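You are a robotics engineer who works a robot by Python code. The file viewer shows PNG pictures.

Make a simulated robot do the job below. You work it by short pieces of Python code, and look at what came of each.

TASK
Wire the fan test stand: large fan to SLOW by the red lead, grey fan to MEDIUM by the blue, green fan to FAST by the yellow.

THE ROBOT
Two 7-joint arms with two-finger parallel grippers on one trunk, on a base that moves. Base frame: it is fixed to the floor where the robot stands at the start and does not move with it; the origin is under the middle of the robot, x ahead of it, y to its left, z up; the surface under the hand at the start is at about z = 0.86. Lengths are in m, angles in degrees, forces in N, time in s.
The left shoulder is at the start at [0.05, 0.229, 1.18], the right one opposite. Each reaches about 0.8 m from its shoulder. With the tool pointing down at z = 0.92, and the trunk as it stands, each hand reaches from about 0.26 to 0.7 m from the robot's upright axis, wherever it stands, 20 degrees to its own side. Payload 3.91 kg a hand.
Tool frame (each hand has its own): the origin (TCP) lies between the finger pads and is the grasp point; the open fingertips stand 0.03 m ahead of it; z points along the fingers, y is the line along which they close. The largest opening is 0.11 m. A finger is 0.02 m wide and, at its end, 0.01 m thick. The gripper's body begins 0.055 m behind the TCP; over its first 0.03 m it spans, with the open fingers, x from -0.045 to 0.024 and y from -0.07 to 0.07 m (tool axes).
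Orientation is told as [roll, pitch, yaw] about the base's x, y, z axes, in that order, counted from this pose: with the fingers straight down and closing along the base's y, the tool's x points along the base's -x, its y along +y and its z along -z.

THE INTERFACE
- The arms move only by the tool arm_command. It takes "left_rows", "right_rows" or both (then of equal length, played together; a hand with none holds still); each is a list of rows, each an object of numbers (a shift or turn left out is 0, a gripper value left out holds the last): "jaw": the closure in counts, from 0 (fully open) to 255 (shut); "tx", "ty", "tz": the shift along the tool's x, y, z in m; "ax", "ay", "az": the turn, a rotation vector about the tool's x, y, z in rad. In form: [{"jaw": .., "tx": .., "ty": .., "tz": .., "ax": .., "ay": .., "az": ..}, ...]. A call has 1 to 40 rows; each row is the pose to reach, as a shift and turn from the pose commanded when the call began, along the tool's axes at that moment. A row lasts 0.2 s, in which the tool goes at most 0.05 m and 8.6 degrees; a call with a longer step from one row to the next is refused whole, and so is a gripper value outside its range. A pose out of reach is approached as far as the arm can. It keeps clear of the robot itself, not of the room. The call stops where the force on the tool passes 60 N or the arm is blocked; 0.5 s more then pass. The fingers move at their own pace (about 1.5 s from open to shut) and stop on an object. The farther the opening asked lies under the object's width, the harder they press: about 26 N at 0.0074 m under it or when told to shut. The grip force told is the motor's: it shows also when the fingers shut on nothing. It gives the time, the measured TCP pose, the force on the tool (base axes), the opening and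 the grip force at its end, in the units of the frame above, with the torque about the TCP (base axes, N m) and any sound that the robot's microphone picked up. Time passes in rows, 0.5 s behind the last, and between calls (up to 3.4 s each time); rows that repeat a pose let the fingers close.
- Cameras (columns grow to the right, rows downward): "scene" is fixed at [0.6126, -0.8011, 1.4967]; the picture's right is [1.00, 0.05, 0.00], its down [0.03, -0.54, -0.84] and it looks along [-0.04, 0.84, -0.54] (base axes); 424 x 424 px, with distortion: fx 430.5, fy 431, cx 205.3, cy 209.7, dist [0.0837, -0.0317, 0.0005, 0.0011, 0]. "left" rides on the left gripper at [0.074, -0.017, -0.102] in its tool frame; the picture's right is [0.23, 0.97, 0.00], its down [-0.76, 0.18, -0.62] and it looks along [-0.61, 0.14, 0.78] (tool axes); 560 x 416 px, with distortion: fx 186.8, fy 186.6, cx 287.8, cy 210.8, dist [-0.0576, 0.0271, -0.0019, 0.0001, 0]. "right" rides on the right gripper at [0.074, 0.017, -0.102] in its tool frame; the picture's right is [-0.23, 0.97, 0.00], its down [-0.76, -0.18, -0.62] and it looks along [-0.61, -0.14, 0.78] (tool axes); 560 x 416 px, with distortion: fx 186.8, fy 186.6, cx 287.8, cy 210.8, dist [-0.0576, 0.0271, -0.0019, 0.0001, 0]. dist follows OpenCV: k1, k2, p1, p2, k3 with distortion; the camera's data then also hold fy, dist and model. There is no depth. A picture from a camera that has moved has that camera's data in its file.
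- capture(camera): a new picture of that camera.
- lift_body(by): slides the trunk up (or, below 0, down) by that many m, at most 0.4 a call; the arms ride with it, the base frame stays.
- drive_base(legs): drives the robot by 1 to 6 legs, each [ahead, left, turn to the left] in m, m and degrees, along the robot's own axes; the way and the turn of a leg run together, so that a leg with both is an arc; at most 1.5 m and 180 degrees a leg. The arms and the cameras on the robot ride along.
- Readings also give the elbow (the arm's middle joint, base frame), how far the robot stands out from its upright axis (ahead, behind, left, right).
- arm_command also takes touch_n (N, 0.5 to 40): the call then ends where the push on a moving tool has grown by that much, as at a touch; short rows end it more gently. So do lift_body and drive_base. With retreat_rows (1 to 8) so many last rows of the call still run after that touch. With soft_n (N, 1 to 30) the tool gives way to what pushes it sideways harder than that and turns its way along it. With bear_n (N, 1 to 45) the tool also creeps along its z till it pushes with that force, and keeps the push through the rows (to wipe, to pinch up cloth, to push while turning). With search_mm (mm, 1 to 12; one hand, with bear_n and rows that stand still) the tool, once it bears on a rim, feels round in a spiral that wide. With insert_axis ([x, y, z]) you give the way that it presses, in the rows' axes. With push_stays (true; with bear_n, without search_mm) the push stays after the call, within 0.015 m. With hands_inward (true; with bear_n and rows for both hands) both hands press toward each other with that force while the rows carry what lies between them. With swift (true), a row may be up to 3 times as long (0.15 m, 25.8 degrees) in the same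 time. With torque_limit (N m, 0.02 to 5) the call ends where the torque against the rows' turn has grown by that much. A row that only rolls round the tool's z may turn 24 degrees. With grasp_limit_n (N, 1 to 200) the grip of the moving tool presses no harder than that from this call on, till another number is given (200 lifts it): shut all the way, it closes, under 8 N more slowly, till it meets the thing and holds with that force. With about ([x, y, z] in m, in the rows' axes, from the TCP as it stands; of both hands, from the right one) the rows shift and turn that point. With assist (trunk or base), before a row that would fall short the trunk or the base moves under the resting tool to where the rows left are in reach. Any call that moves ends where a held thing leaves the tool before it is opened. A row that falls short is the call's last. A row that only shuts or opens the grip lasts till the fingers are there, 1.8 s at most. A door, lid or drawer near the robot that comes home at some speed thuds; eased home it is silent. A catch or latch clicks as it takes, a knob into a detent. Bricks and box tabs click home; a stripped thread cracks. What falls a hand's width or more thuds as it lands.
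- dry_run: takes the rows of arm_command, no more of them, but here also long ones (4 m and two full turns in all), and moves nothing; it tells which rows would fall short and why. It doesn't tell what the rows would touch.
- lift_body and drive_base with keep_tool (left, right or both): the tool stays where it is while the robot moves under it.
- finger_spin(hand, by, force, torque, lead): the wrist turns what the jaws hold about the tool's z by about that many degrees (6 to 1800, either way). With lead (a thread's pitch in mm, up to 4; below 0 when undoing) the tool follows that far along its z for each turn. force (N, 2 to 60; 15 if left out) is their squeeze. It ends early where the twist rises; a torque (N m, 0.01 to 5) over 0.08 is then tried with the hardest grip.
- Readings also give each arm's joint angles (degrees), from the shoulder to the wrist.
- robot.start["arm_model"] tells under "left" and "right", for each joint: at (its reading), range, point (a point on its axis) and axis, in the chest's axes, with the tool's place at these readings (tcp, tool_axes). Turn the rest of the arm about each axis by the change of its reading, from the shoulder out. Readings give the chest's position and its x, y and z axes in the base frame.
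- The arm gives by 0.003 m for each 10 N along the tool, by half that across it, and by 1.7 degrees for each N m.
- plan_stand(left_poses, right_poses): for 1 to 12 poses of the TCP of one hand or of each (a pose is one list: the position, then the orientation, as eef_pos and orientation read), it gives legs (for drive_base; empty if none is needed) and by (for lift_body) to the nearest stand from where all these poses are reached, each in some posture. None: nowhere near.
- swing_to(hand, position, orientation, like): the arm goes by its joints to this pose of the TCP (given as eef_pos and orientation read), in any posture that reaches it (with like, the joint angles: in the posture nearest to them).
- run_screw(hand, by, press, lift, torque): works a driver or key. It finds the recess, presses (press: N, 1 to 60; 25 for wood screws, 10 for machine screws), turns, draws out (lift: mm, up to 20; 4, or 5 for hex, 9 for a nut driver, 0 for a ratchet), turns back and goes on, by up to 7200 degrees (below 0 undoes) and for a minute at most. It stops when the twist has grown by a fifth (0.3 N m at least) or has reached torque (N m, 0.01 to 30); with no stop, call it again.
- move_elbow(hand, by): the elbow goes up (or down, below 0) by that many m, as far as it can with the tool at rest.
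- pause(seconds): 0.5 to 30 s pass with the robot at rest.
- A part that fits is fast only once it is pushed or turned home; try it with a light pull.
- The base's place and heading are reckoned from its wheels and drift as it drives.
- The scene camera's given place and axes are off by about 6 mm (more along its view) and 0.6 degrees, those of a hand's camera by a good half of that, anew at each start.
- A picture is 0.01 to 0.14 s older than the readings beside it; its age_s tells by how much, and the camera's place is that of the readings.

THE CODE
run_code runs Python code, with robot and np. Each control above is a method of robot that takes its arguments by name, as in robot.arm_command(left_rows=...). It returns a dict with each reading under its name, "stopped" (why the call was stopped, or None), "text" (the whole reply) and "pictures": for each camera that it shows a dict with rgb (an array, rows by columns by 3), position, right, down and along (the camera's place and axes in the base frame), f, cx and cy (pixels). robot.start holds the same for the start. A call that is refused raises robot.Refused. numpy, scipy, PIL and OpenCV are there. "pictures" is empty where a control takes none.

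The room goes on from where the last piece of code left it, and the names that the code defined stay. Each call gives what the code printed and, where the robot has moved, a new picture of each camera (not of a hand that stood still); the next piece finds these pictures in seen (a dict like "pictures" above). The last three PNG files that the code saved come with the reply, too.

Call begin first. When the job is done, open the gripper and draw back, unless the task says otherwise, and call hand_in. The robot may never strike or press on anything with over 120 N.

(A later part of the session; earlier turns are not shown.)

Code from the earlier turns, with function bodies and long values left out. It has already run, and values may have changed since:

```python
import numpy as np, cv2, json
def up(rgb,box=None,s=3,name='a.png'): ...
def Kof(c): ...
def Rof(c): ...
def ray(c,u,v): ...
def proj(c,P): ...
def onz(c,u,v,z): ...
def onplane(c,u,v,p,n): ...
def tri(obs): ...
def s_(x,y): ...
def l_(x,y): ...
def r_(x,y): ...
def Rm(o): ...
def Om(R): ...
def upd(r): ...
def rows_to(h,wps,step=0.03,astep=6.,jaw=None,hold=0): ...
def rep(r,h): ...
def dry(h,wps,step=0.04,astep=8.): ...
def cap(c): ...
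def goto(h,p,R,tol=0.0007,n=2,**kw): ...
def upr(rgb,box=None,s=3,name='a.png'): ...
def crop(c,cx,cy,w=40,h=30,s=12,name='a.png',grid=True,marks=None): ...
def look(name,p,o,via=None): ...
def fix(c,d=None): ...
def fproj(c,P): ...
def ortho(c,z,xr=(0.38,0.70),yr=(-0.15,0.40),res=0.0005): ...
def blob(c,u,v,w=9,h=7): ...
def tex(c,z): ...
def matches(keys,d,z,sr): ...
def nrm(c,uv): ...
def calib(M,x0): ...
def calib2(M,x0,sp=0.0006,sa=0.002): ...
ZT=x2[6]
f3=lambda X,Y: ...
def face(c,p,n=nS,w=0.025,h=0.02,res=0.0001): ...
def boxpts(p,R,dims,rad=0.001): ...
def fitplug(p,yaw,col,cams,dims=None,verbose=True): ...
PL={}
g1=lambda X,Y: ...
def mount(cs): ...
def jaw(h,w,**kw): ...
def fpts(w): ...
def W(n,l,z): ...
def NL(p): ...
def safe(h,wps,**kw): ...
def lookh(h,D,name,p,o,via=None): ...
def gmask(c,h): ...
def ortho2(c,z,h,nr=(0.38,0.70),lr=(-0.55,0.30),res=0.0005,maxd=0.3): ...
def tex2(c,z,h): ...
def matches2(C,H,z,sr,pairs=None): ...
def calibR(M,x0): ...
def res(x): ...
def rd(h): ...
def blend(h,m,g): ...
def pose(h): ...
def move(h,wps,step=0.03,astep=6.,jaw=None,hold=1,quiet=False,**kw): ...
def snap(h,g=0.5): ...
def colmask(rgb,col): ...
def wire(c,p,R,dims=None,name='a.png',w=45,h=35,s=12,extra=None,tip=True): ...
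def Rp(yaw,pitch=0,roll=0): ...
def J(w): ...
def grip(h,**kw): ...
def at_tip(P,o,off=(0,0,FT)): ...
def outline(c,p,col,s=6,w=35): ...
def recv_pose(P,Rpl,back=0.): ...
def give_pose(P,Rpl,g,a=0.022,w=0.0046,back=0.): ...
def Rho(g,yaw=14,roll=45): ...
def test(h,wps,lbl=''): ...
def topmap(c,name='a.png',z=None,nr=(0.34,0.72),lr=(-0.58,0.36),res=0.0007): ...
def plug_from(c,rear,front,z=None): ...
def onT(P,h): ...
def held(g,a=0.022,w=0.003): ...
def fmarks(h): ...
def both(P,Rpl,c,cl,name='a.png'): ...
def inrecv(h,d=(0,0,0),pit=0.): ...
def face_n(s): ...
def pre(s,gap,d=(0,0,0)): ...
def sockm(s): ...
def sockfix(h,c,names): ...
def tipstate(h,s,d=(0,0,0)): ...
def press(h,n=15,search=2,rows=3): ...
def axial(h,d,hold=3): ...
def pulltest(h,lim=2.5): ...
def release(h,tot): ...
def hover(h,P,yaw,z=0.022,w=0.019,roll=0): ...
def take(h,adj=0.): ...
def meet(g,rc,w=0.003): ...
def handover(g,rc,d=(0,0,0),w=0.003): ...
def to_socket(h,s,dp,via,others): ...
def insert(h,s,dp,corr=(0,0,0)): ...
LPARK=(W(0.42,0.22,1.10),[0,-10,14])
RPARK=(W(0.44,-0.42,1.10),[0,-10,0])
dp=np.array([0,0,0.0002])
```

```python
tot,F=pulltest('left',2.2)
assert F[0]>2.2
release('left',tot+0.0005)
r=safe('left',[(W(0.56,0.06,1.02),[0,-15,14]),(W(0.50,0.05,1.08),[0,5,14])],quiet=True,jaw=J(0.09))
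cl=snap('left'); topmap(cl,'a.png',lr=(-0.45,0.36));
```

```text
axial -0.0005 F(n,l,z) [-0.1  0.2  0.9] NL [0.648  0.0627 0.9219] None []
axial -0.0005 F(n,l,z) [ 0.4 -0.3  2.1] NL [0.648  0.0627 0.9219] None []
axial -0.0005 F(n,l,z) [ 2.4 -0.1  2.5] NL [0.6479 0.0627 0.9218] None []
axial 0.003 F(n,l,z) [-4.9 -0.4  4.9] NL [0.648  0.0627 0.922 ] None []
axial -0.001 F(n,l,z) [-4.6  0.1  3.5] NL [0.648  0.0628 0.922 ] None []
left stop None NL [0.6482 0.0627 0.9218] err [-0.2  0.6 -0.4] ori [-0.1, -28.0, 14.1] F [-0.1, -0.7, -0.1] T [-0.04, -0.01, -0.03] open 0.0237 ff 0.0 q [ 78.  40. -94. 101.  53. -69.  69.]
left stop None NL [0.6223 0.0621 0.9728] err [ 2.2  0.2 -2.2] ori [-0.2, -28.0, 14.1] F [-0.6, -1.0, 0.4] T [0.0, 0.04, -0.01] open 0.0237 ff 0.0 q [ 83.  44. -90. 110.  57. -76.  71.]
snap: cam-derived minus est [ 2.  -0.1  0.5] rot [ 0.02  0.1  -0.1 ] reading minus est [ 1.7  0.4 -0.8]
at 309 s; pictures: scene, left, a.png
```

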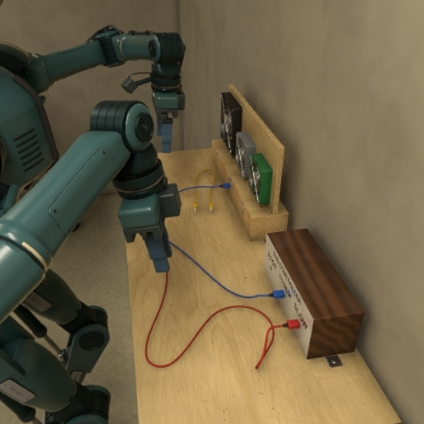

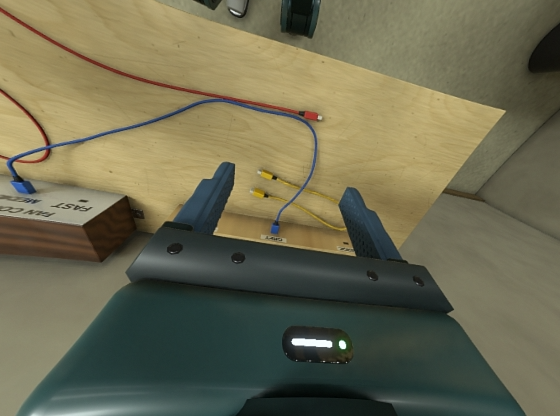

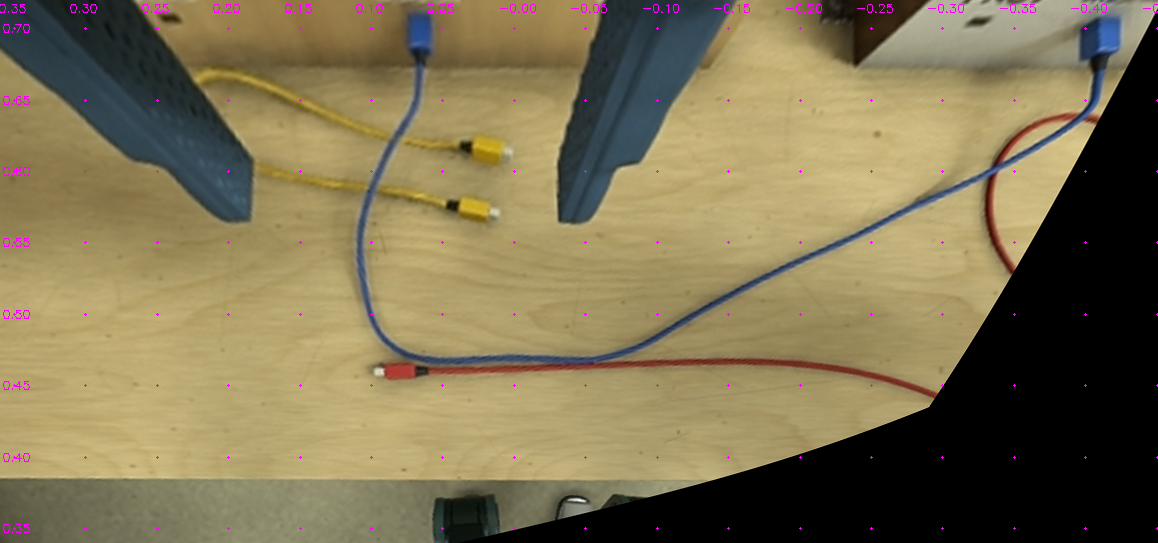

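```python
r=safe('left',[LPARK],quiet=True,jaw=J(0.032))
P=PL['y2'][:3].copy(); P[2]=ZT+0.0067; yaw=-87
r=safe('right',[(W(0.54,-0.10,1.02),[6,0,-60]),at_tip(onT(P+Rp(yaw)[:,0]*0.02,0.03),[6,0,yaw])],quiet=True,jaw=J(0.019))
c=snap('right'); wire(c,P,Rp(yaw,0,-13),w=35,h=30);
```

```text
snap: cam-derived minus est [-1.1  1.3 -1.6] rot [-0.2  -0.11  0.23] reading minus est [0.3 0.1 1.3]
at 316 s; pictures: scene, right, left, a.png
```

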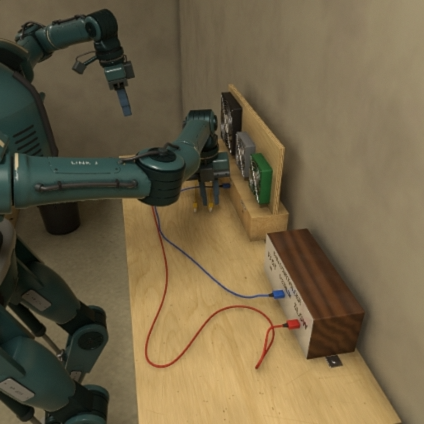

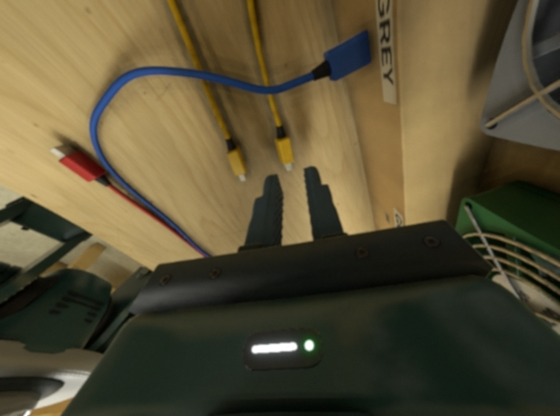

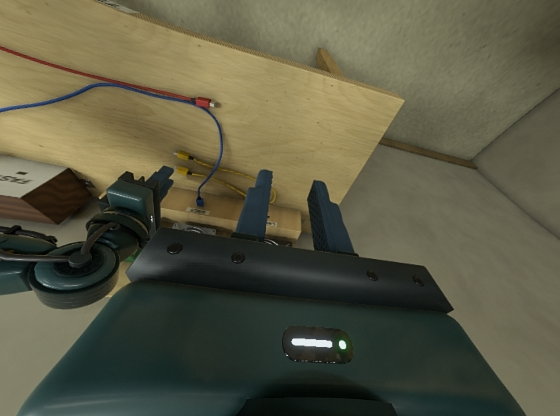

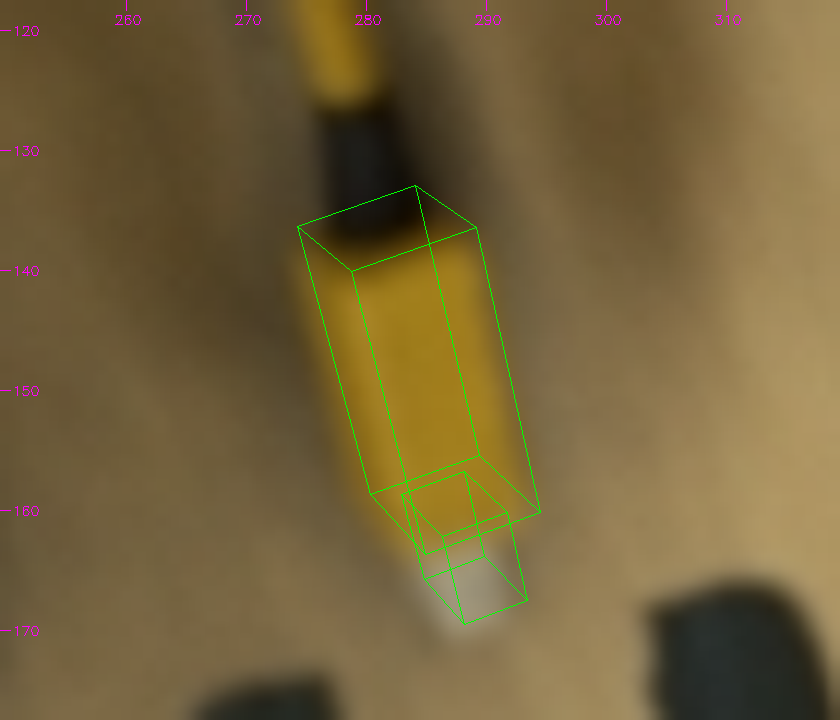

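```python
P=P+Rp(yaw)@[0.0008,-0.0007,0]
c=hover('right',P,yaw,z=0.0035,w=0.018,roll=3)
```

```text
right stop None NL [ 0.6058 -0.0016  0.8931] err [-0.3  0.1 -0.1] ori [3.1, 0.0, -87.1] F [0.4, 0.3, -0.6] T [-0.04, -0.01, 0.01] open 0.0187 ff 0.1 q [  75.   -9.  -89.   56. -107.   84.  -14.]
snap: cam-derived minus est [ 0.4 -0.6 -0.7] rot [ 0.15 -0.14 -0.03] reading minus est [-0.3  0.1 -0.1]
at 318 s; pictures: scene, right, a.png
```

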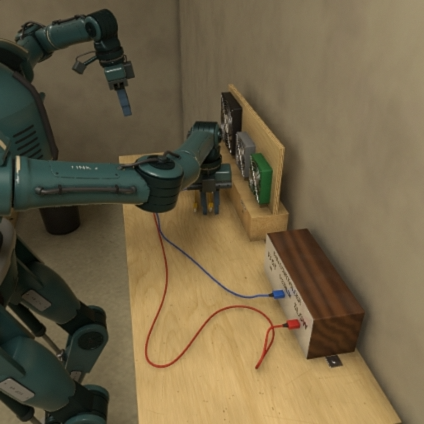

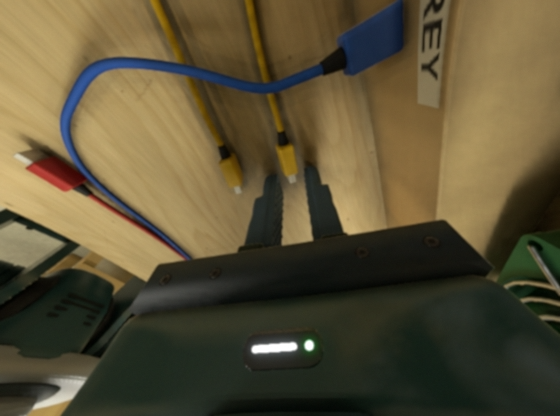

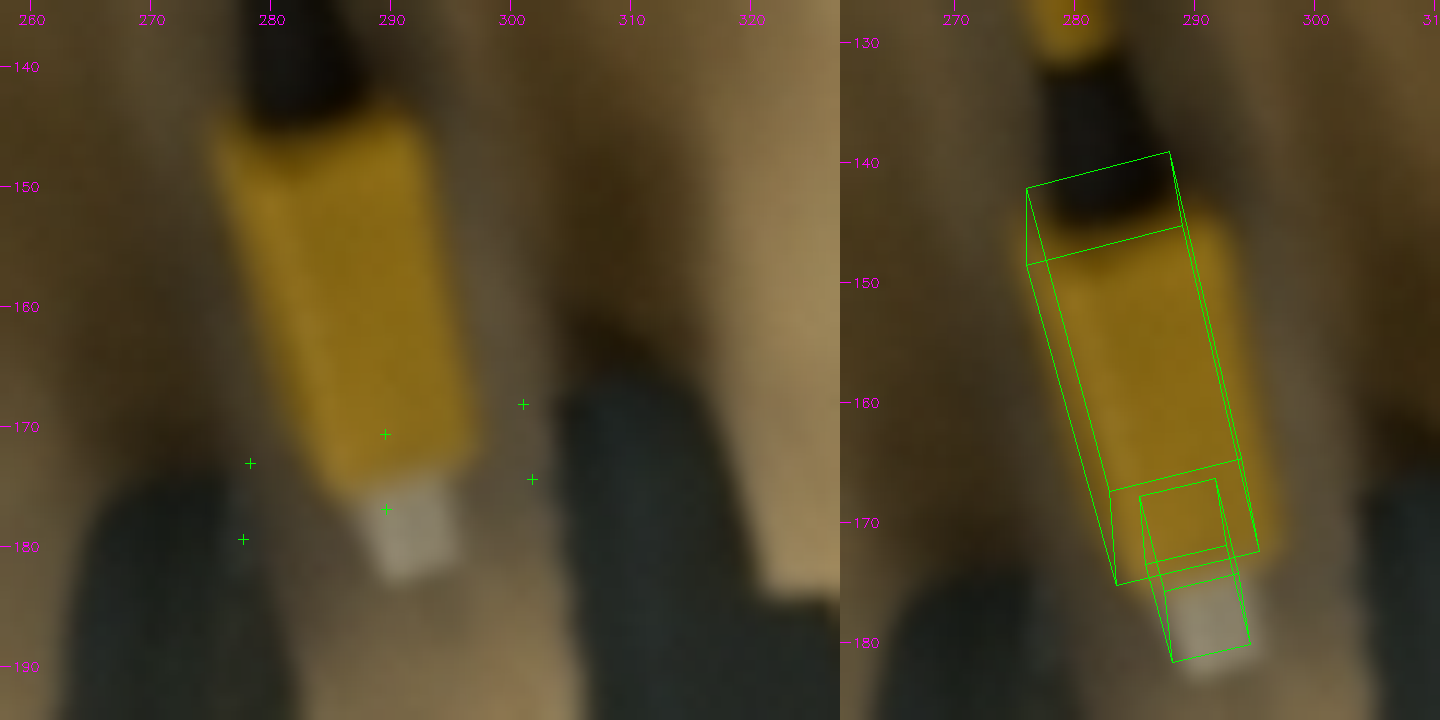

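```python
take('right')
PH=W(0.585,-0.08,0.955)
r=safe('right',[at_tip(W(0.59,-0.06,0.925),[10,0,-75]),at_tip(W(0.595,-0.085,0.94),[20,0,-35]),give_pose(PH,Rho('right',14),'right',w=0.003)],step=0.015,astep=5)
r=safe('left',[(W(0.48,0.10,1.07),[-25,-20,20])],quiet=True,jaw=J(0.032))
C=meet('right','left',w=0.003)
```

```text
grip 0.0042 26.0 [0.2, 0.4, -0.4] None
right stop None NL [ 0.6056 -0.0987  0.9742] err [-1.1 -1.4  1.5] ori [45.4, -0.4, 13.8] F [0.1, -0.5, 0.4] T [-0.05, 0.03, -0.02] open 0.0042 ff 26.3 q [  69.   31.  -76.   89.  -79.   56. -133.]
left stop None NL [ 0.5524 -0.0486  0.9843] err [-0.4  1.  -1.6] ori [-49.1, -20.8, 36.1] F [-0.2, 0.1, 0.0] T [0.02, 0.02, -0.02] open 0.0319 ff 0.1 q [ 69.  49. -85. 125.  44. -43. 101.]
snap: cam-derived minus est [-1.2 -1.9  1.3] rot [-0.1  -0.02 -0.05] reading minus est [-0.8  1.1 -1. ]
snap: cam-derived minus est [ 0.7 -1.  -0.9] rot [ 0.15 -0.19 -0.17] reading minus est [ 0.3 -1.   0.4]
at 331 s; pictures: scene, right, left, a.png
```

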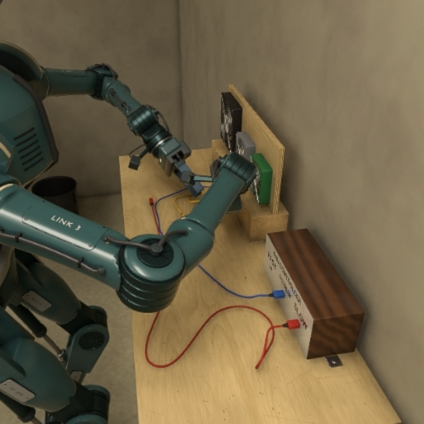

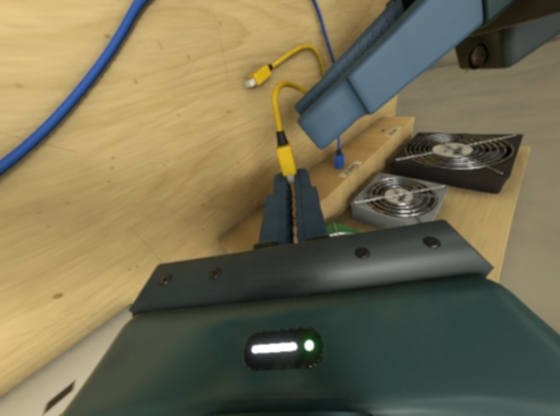

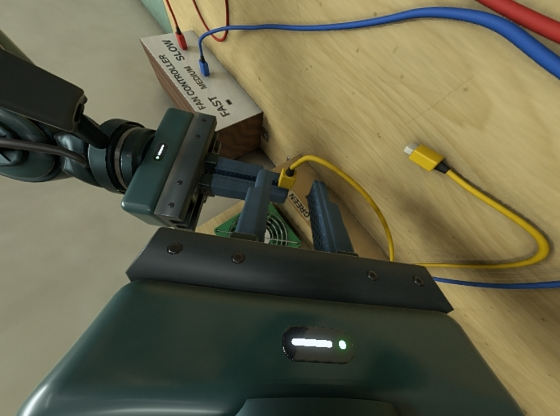

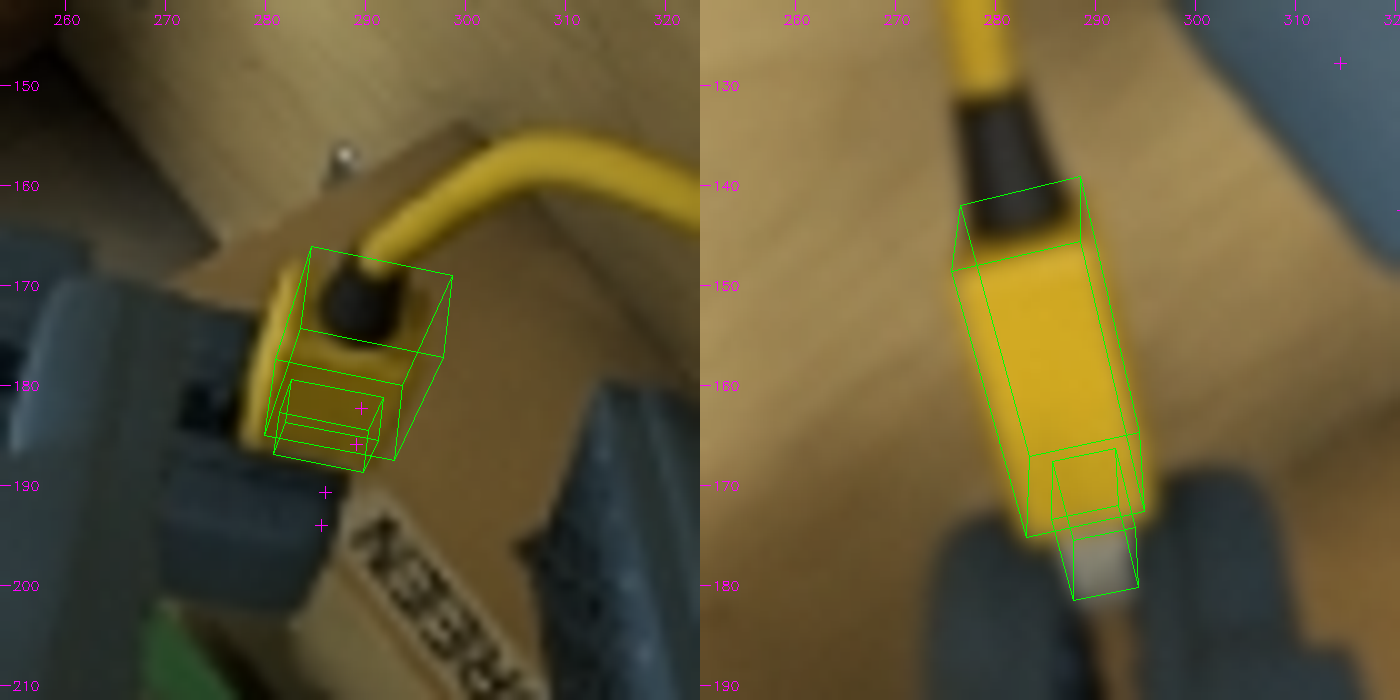

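```python
C=handover('right','left',d=(0.0003,-0.0014,0.0009),w=0.003)
```

```text
left stop None NL [ 0.5676 -0.0666  0.9672] err [-0.4  1.6 -2. ] ori [-49.1, -20.8, 36.1] F [0.5, -0.3, -0.2] T [0.0, -0.03, 0.02] open 0.0319 ff 0.0 q [ 67.  45. -85. 120.  41. -42. 101.]
grip 0.013 26.0 [0.6, -2.1, 1.8] None
[-0.6, 2.0, -1.6]
snap: cam-derived minus est [-1.2  1.1  0.2] rot [-0.12  0.05 -0.05] reading minus est [-0.2  1.3 -1.6]
snap: cam-derived minus est [ 1.8 -0.7  0.4] rot [ 0.   -0.07  0.15] reading minus est [-1.2  0.3  0.8]
at 337 s; pictures: scene, right, left, a.png
```

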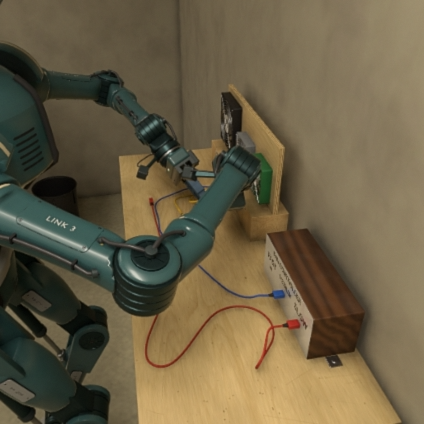

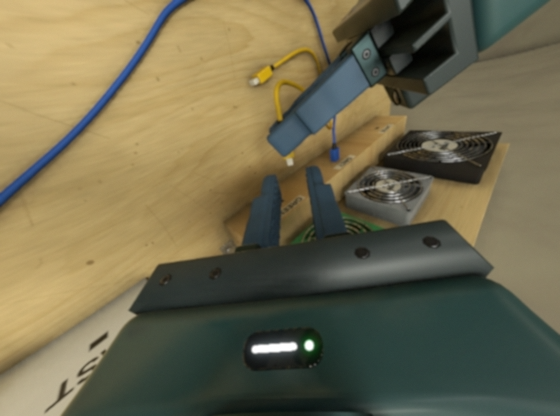

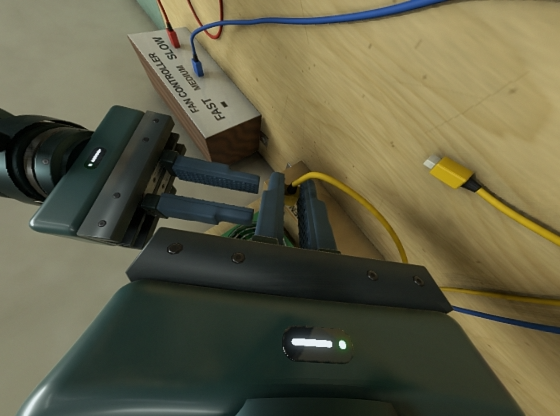

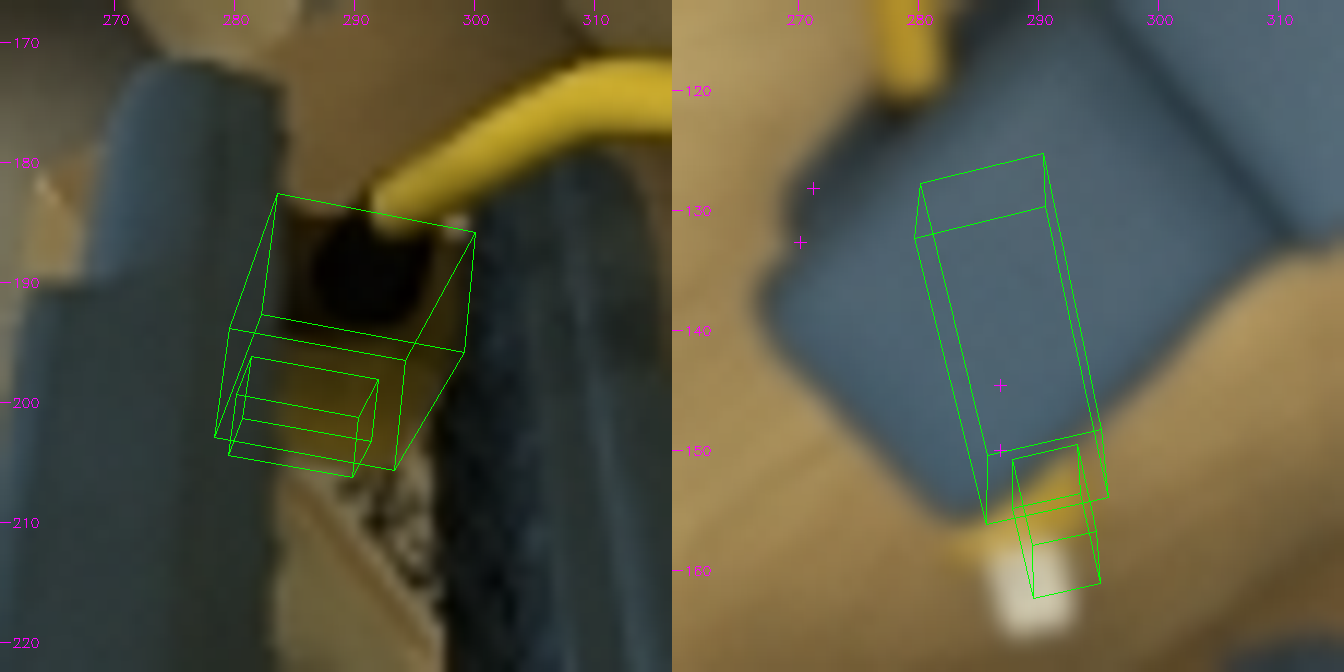

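```python
r=safe('right',[(pose('right')[0]+W(-0.02,-0.05,0.04),pose('right')[1]),RPARK],quiet=True)
dp=np.array([0.0015,0,-0.0002])
cl=to_socket('left','GREEN',dp,[recv_pose(W(0.61,-0.07,0.93),Rp(14,0,-10))],['LARGE'])
```

```text
left stop None NL [ 0.6278 -0.0679  0.921 ] err [0.8 0.2 0.1] ori [-0.1, -30.1, 13.9] F [-0.9, 0.5, 0.0] T [-0.03, 0.02, 0.04] open 0.013 ff 25.2 q [ 80.  20. -97.  97.  48. -76.  85.]
snap: cam-derived minus est [-0.   0.6 -0.1] rot [-0.12 -0.13 -0.13] reading minus est [0.6 0.3 0.1]
LARGE pred [512.4 248.7] seen [511.9 248.9]
tip is off by NL mm [-0.3   0.16 -0.15]
at 344 s; pictures: scene, right, left, a.png
```

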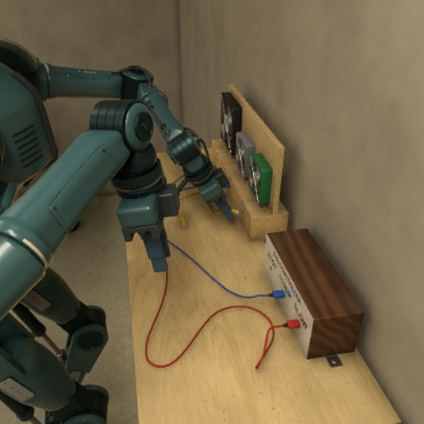

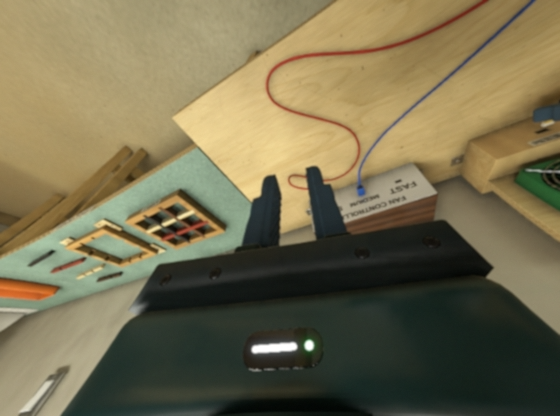

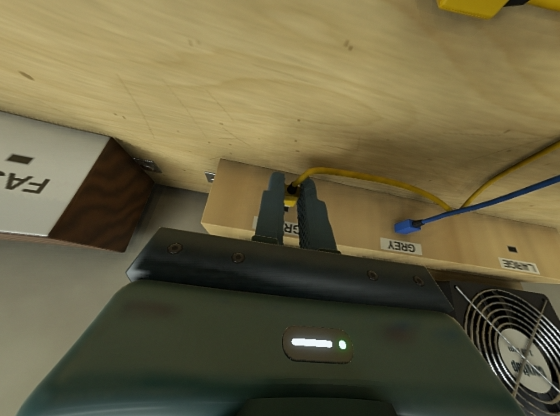

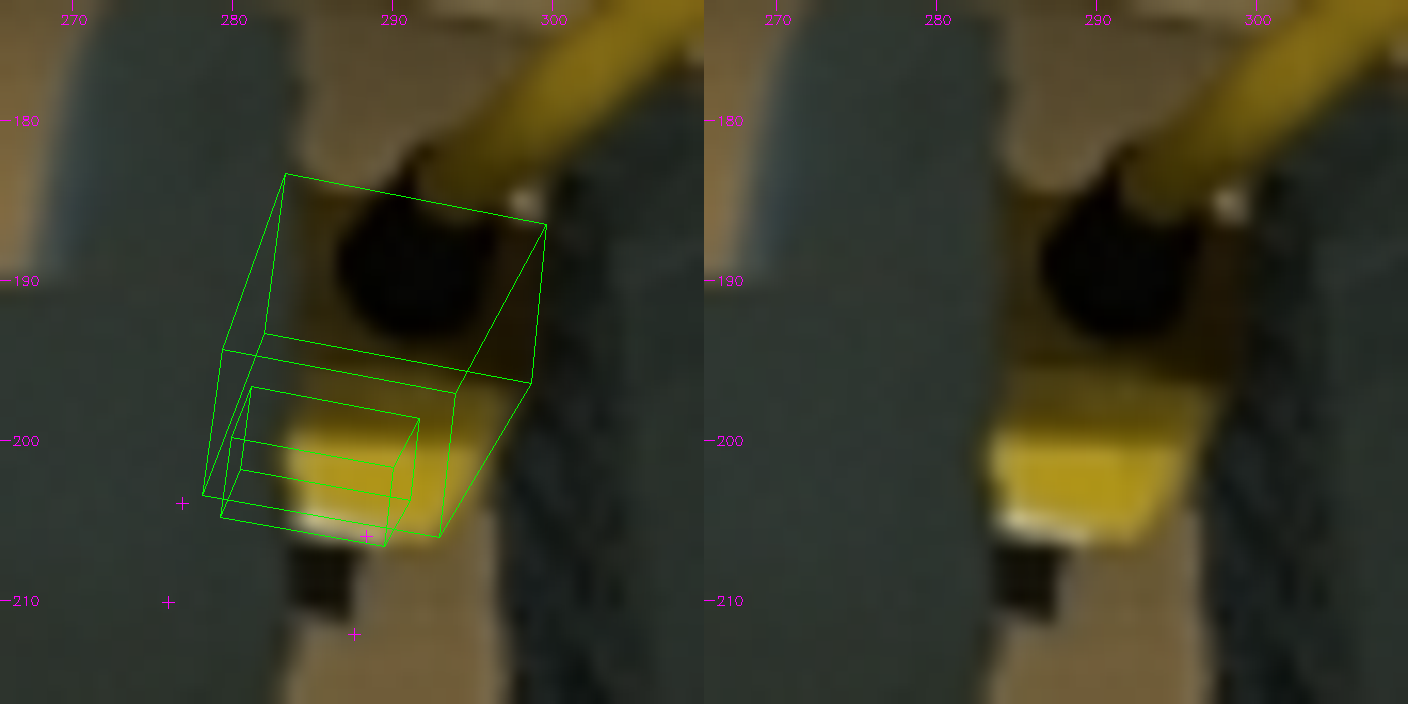

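```python
r,e=insert('left','GREEN',dp,(0,0.0001,-0.0002))
```

```text
left stop stopped in row 18 (left hand): the force on the tool changed by as much as was asked; the commanded pose now lies on the row's line, as far along as the tool got NL [ 0.6404 -0.0683  0.9188] err [-6.3 -2.1 -1.9] ori [0.4, -30.1, 14.1] F [-0.9, -0.8, -1.1] T [0.0, 0.02, -0.01] open 0.013 ff 26.4 q [ 80.  19. -97.  93.  49. -75.  83.]
   | stopped in row 18 (left hand): the force on the tool changed by as much as was asked; the commanded pose now lies on the row's line, as far along as the tool got
snap: cam-derived minus est [-0.2  0.1  1.6] rot [-0.11 -0.03  0.06] reading minus est [0. 0. 0.]
tip rel socket (depth,left,up) mm [ 1.4 -0.  -1.2]
t 358.9 stop stopped in row 3 (left hand): it sank and bears again, or is held from two sides; the commanded pose is now the measured one pos [0.6451, 0.0898, 0.9197] ori [1.6, -29.6, 13.3] F [0.6, 0.3, 0.9] T [0.0, -0.07, -0.03] open 0.013 ff 25.9 q [78.8, 18.2, -95.8, 91.4, 49.3, -76.1, 80.5] elb [0.3925, 0.3103, 1.1341]
   | left joints allow a turn about the tool's z of: [270.0, -150.0]
   | the left tool went since the first touch: [0.0044, 0.0008, 0.0]
   | heard: snap
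   | stopped in row 3 (left hand): it sank and bears again, or is held from two sides; the commanded pose is now the measured one
snap: cam-derived minus est [-2.1 -0.3  1.2] rot [ 0.   -0.06  0.02] reading minus est [0. 0. 0.]
tip rel socket (depth,left,up) mm [ 7.5 -0.4 -0.8]
at 359 s; pictures: scene, left, a.png
```

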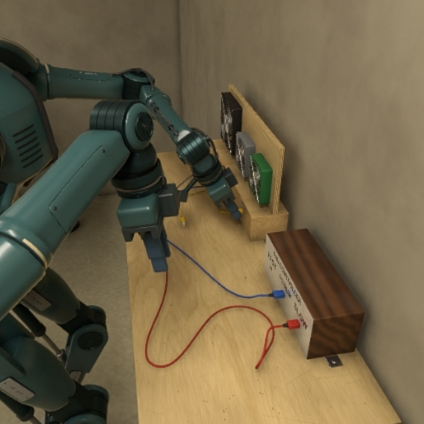

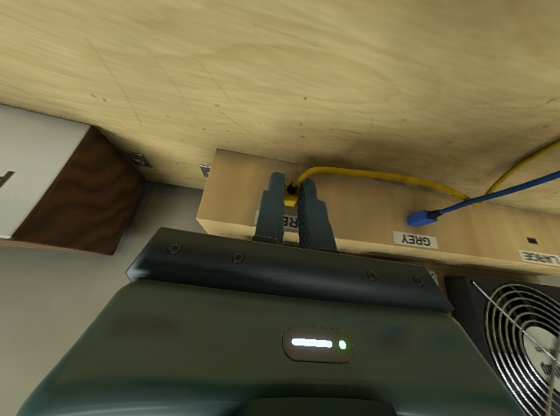

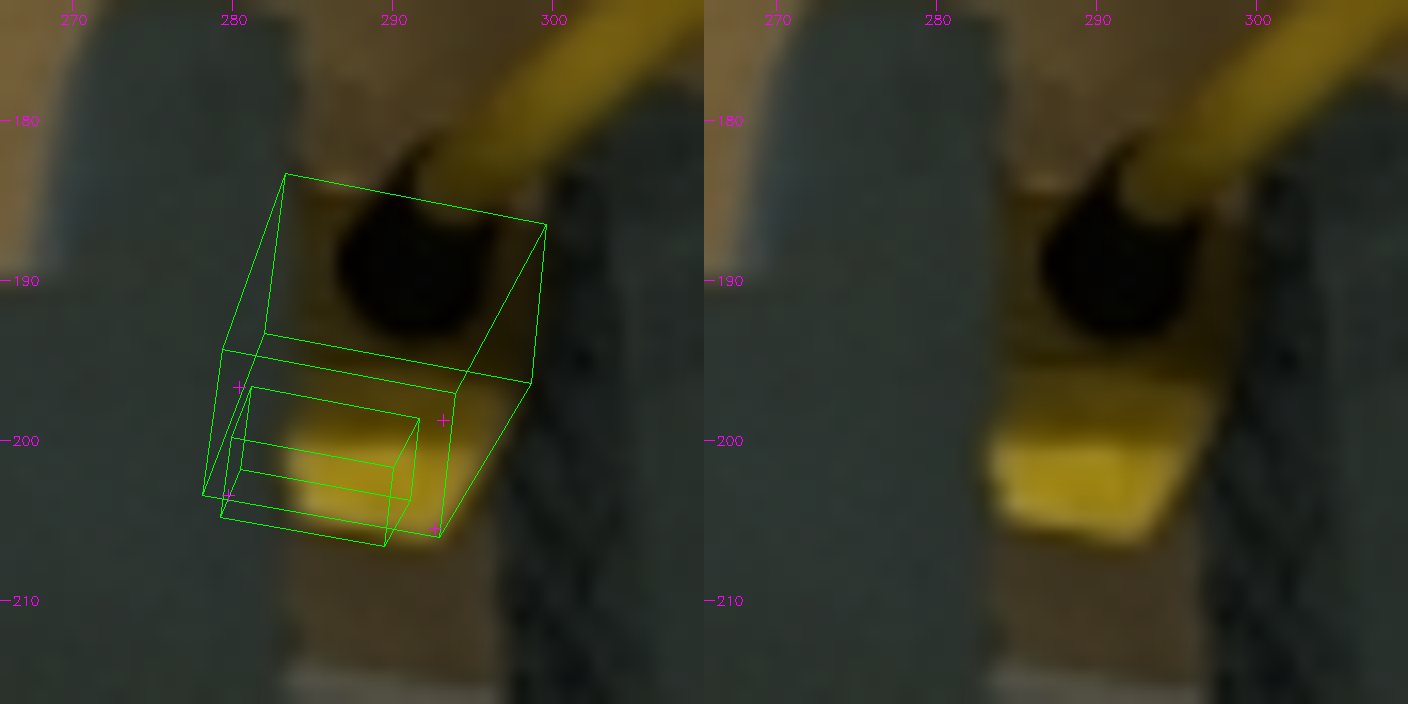

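```python
tot,F=pulltest('left',2.2)
assert F[0]>2.2
release('left',tot+0.0008)
r=safe('left',[(W(0.56,-0.04,1.02),[0,-15,0]),(W(0.52,0.0,1.05),[0,0,-20])],quiet=True,jaw=J(0.09))
cl=snap('left'); topmap(cl,'a.png',lr=(-0.30,0.25),res=0.0005);
```

```text
axial -0.0005 F(n,l,z) [2.1 0.  2.8] NL [ 0.6477 -0.0689  0.9197] None []
axial -0.0005 F(n,l,z) [ 4.9 -1.6  0.7] NL [ 0.6476 -0.0688  0.9197] None []
axial 0.0028 F(n,l,z) [-1.8  0.7 -0.1] NL [ 0.6478 -0.069   0.9199] None []
axial -0.001 F(n,l,z) [-0.3  0.1  0.5] NL [ 0.6478 -0.069   0.9199] None []
left stop None NL [ 0.6477 -0.0689  0.9199] err [ 0.3 -0.1 -0.4] ori [1.8, -29.4, 13.3] F [0.4, 0.6, 0.2] T [0.0, 0.0, 0.01] open 0.0239 ff 0.1 q [ 79.  18. -96.  91.  50. -76.  80.]
left stop None NL [ 0.617  -0.0703  0.9715] err [-0.8 -0.3 -0.9] ori [1.7, -29.4, 13.3] F [0.1, -0.2, -0.3] T [-0.01, -0.02, 0.0] open 0.0239 ff 0.0 q [ 83.  20. -92. 100.  53. -84.  83.]
snap: cam-derived minus est [-0.5 -0.1  1.6] rot [-0.2   0.19  0.19] reading minus est [-0.6 -1.1 -0.4]
at 369 s; pictures: scene, left, a.png
```

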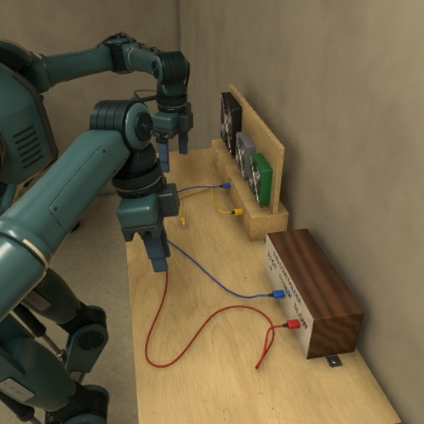

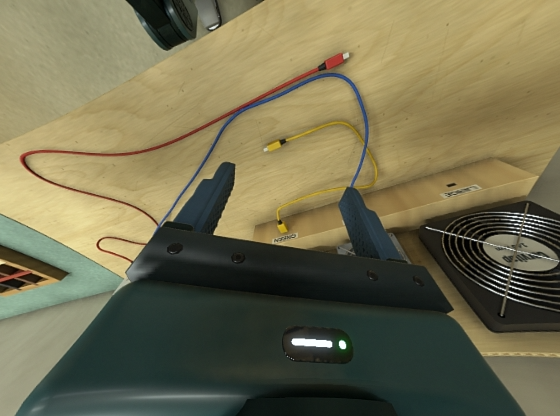

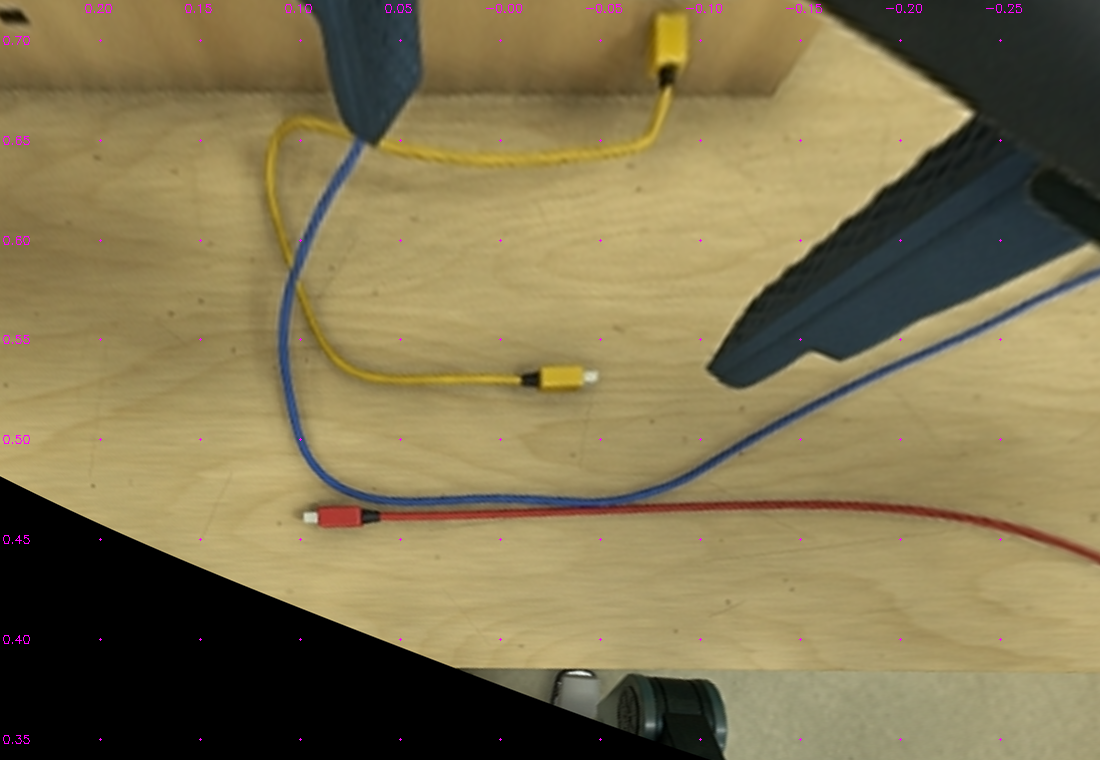

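```python
P=W(0.529,-0.029,ZT+0.0067); yaw=-75
r=safe('left',[(W(0.525,-0.04,0.98),[0,0,-70])],quiet=True,jaw=J(0.019))
cl=hover('left',P,yaw)
```

```text
left stop None NL [ 0.5299 -0.051   0.9114] err [ 0.5  0.1 -0.4] ori [-0.1, 0.4, -75.0] F [0.5, 0.1, 0.1] T [0.01, 0.03, -0.01] open 0.0186 ff 0.1 q [ 78.  23. -93. 100.  78. -85. -11.]
snap: cam-derived minus est [ 0.1 -1.1  0.9] rot [0.09 0.2  0.18] reading minus est [ 0.3  0.1 -0.1]
at 373 s; pictures: scene, left, a.png
```

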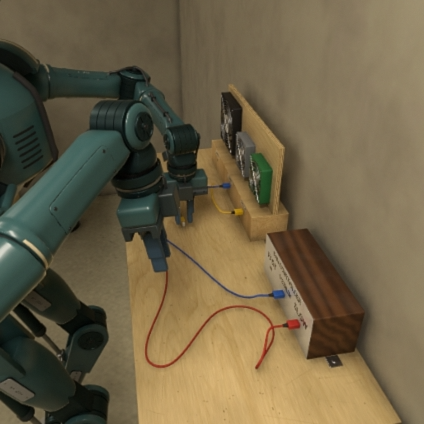

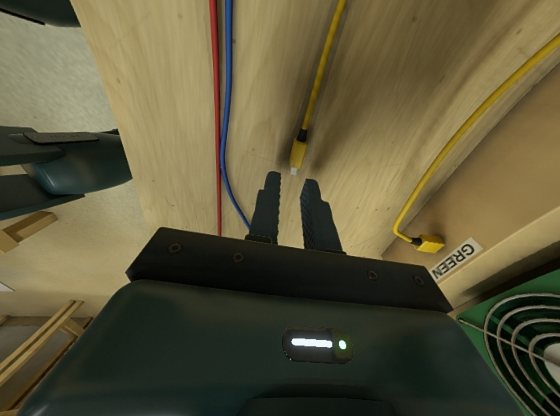

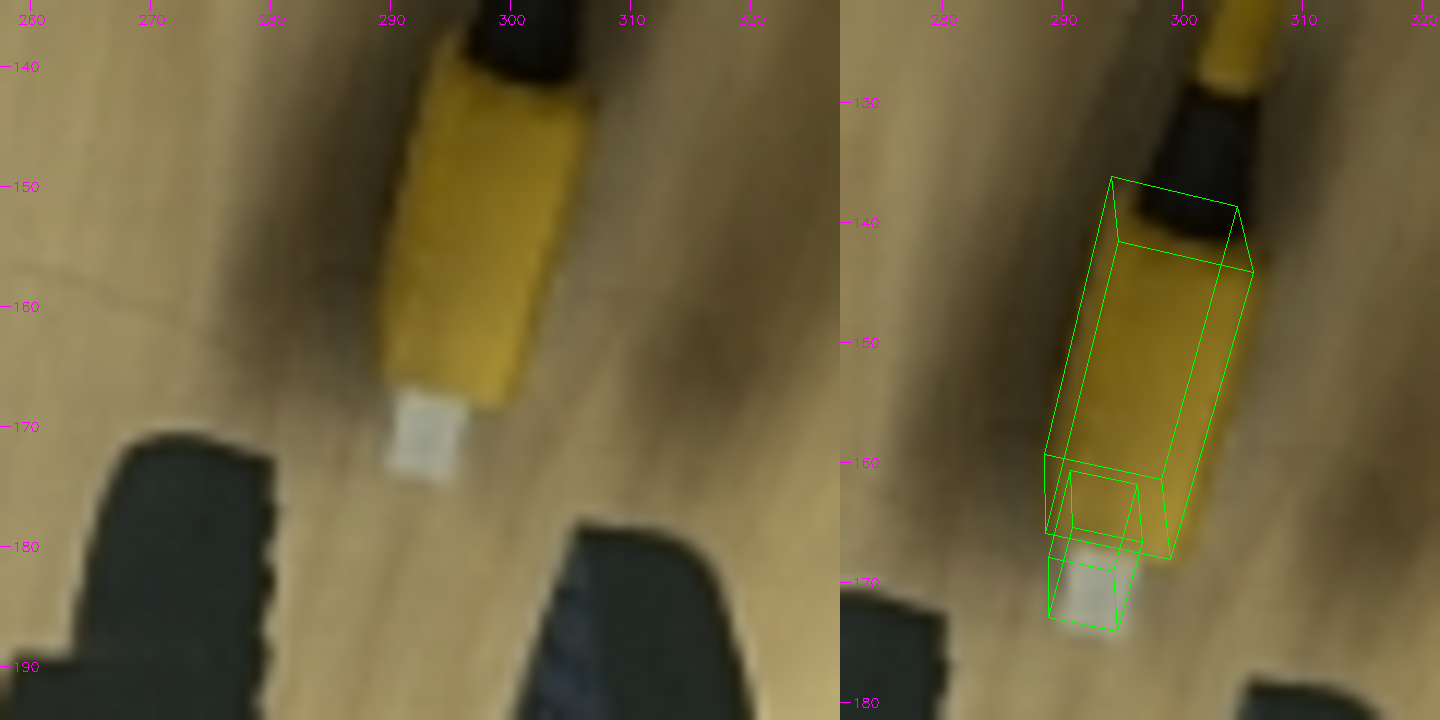

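```python
cl=hover('left',P+Rp(yaw)@[0.0005,0.0004,0],yaw,z=0.003)
```

```text
left stop None NL [ 0.5302 -0.0511  0.8912] err [ 0.3  0.5 -1.6] ori [-0.2, -0.2, -75.4] F [-0.4, -0.1, -0.2] T [0.01, -0.04, -0.01] open 0.0186 ff 0.1 q [ 76.  23. -94.  99.  76. -82. -12.]
snap: cam-derived minus est [0.  1.5 1.6] rot [-0.26  0.17 -0.23] reading minus est [ 0.   0.5 -1. ]
at 374 s; pictures: scene, left, a.png
```

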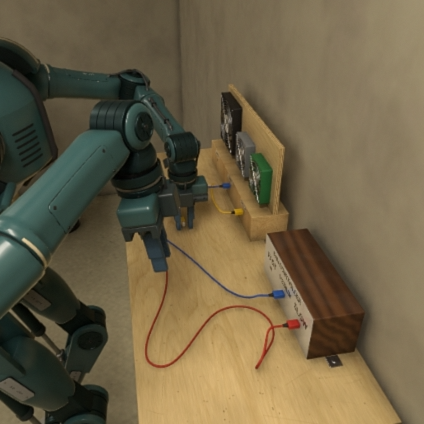

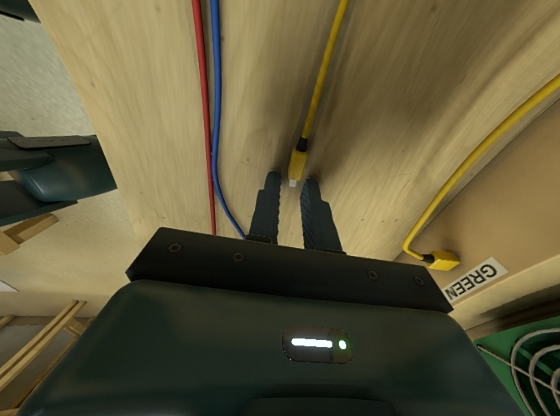

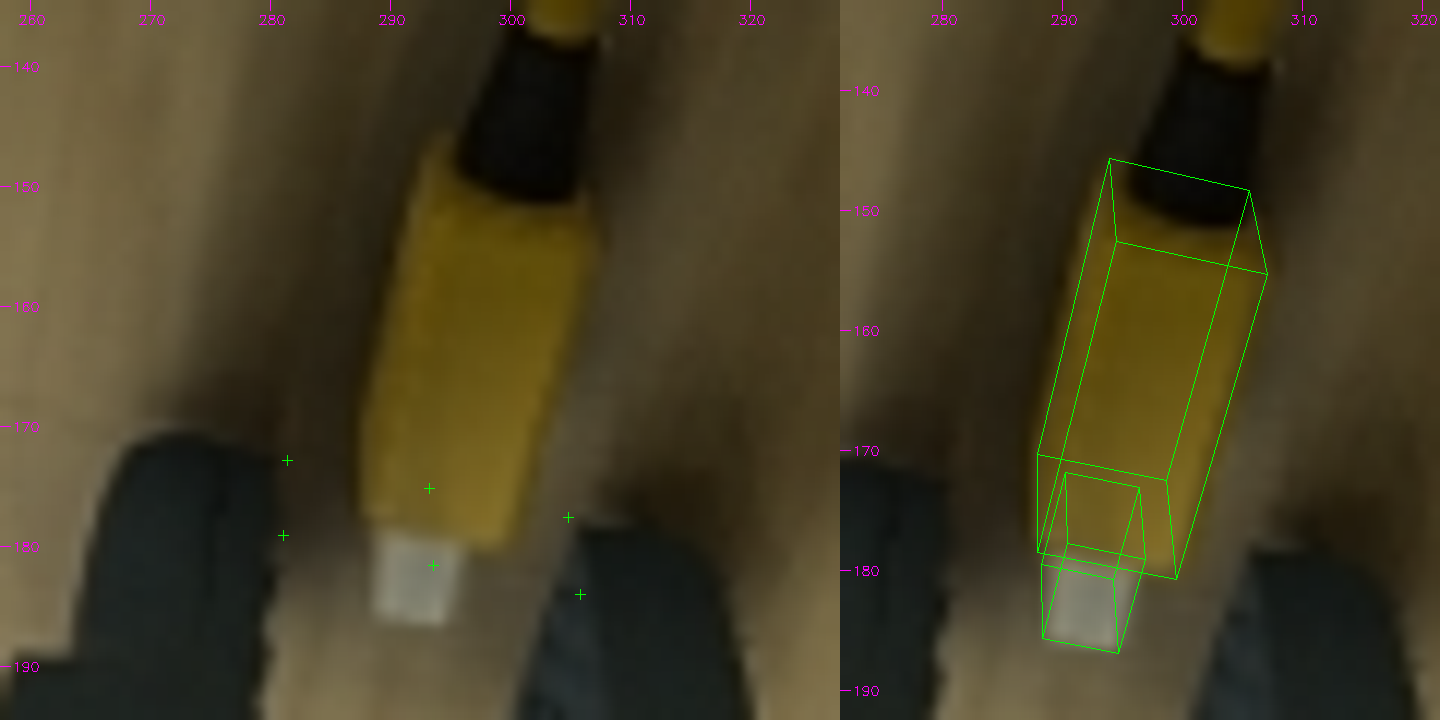

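```python
r=safe('right',[(W(0.45,-0.45,1.08),[25,-20,0])],quiet=True,jaw=J(0.032))
take('left')
PH=W(0.55,-0.19,0.965)
r=safe('left',[at_tip(W(0.54,-0.13,0.92),[-5,0,-60]),give_pose(PH,Rho('left',10),'left',w=0.003)],step=0.015,astep=5)
C=meet('left','right')
```

```text
grip 0.0038 26.1 [-1.1, 0.6, -0.1] None
left stop None NL [ 0.5723 -0.1747  0.9818] err [-0.6 -0.9 -0.9] ori [-45.2, -0.1, 10.2] F [0.0, -0.1, 0.0] T [0.04, -0.02, -0.04] open 0.0038 ff 25.9 q [ 66.  20. -72.  90.  92. -59.  55.]
right stop None NL [ 0.5139 -0.2162  0.9938] err [-2.2  1.7 -1.6] ori [48.9, -20.8, -12.4] F [0.4, 0.0, -0.5] T [-0.01, 0.02, 0.0] open 0.0322 ff 0.0 q [  70.   66.  -88.  136. -139.   40.  -76.]
snap: cam-derived minus est [-0.6  0.2  0.1] rot [-0.14 -0.08  0.07] reading minus est [-0.5 -0.5 -0.9]
snap: cam-derived minus est [ 0.5  1.6 -1.8] rot [-0.08 -0.01 -0.23] reading minus est [-2.   1.6 -1.3]
at 388 s; pictures: scene, right, left, a.png
```

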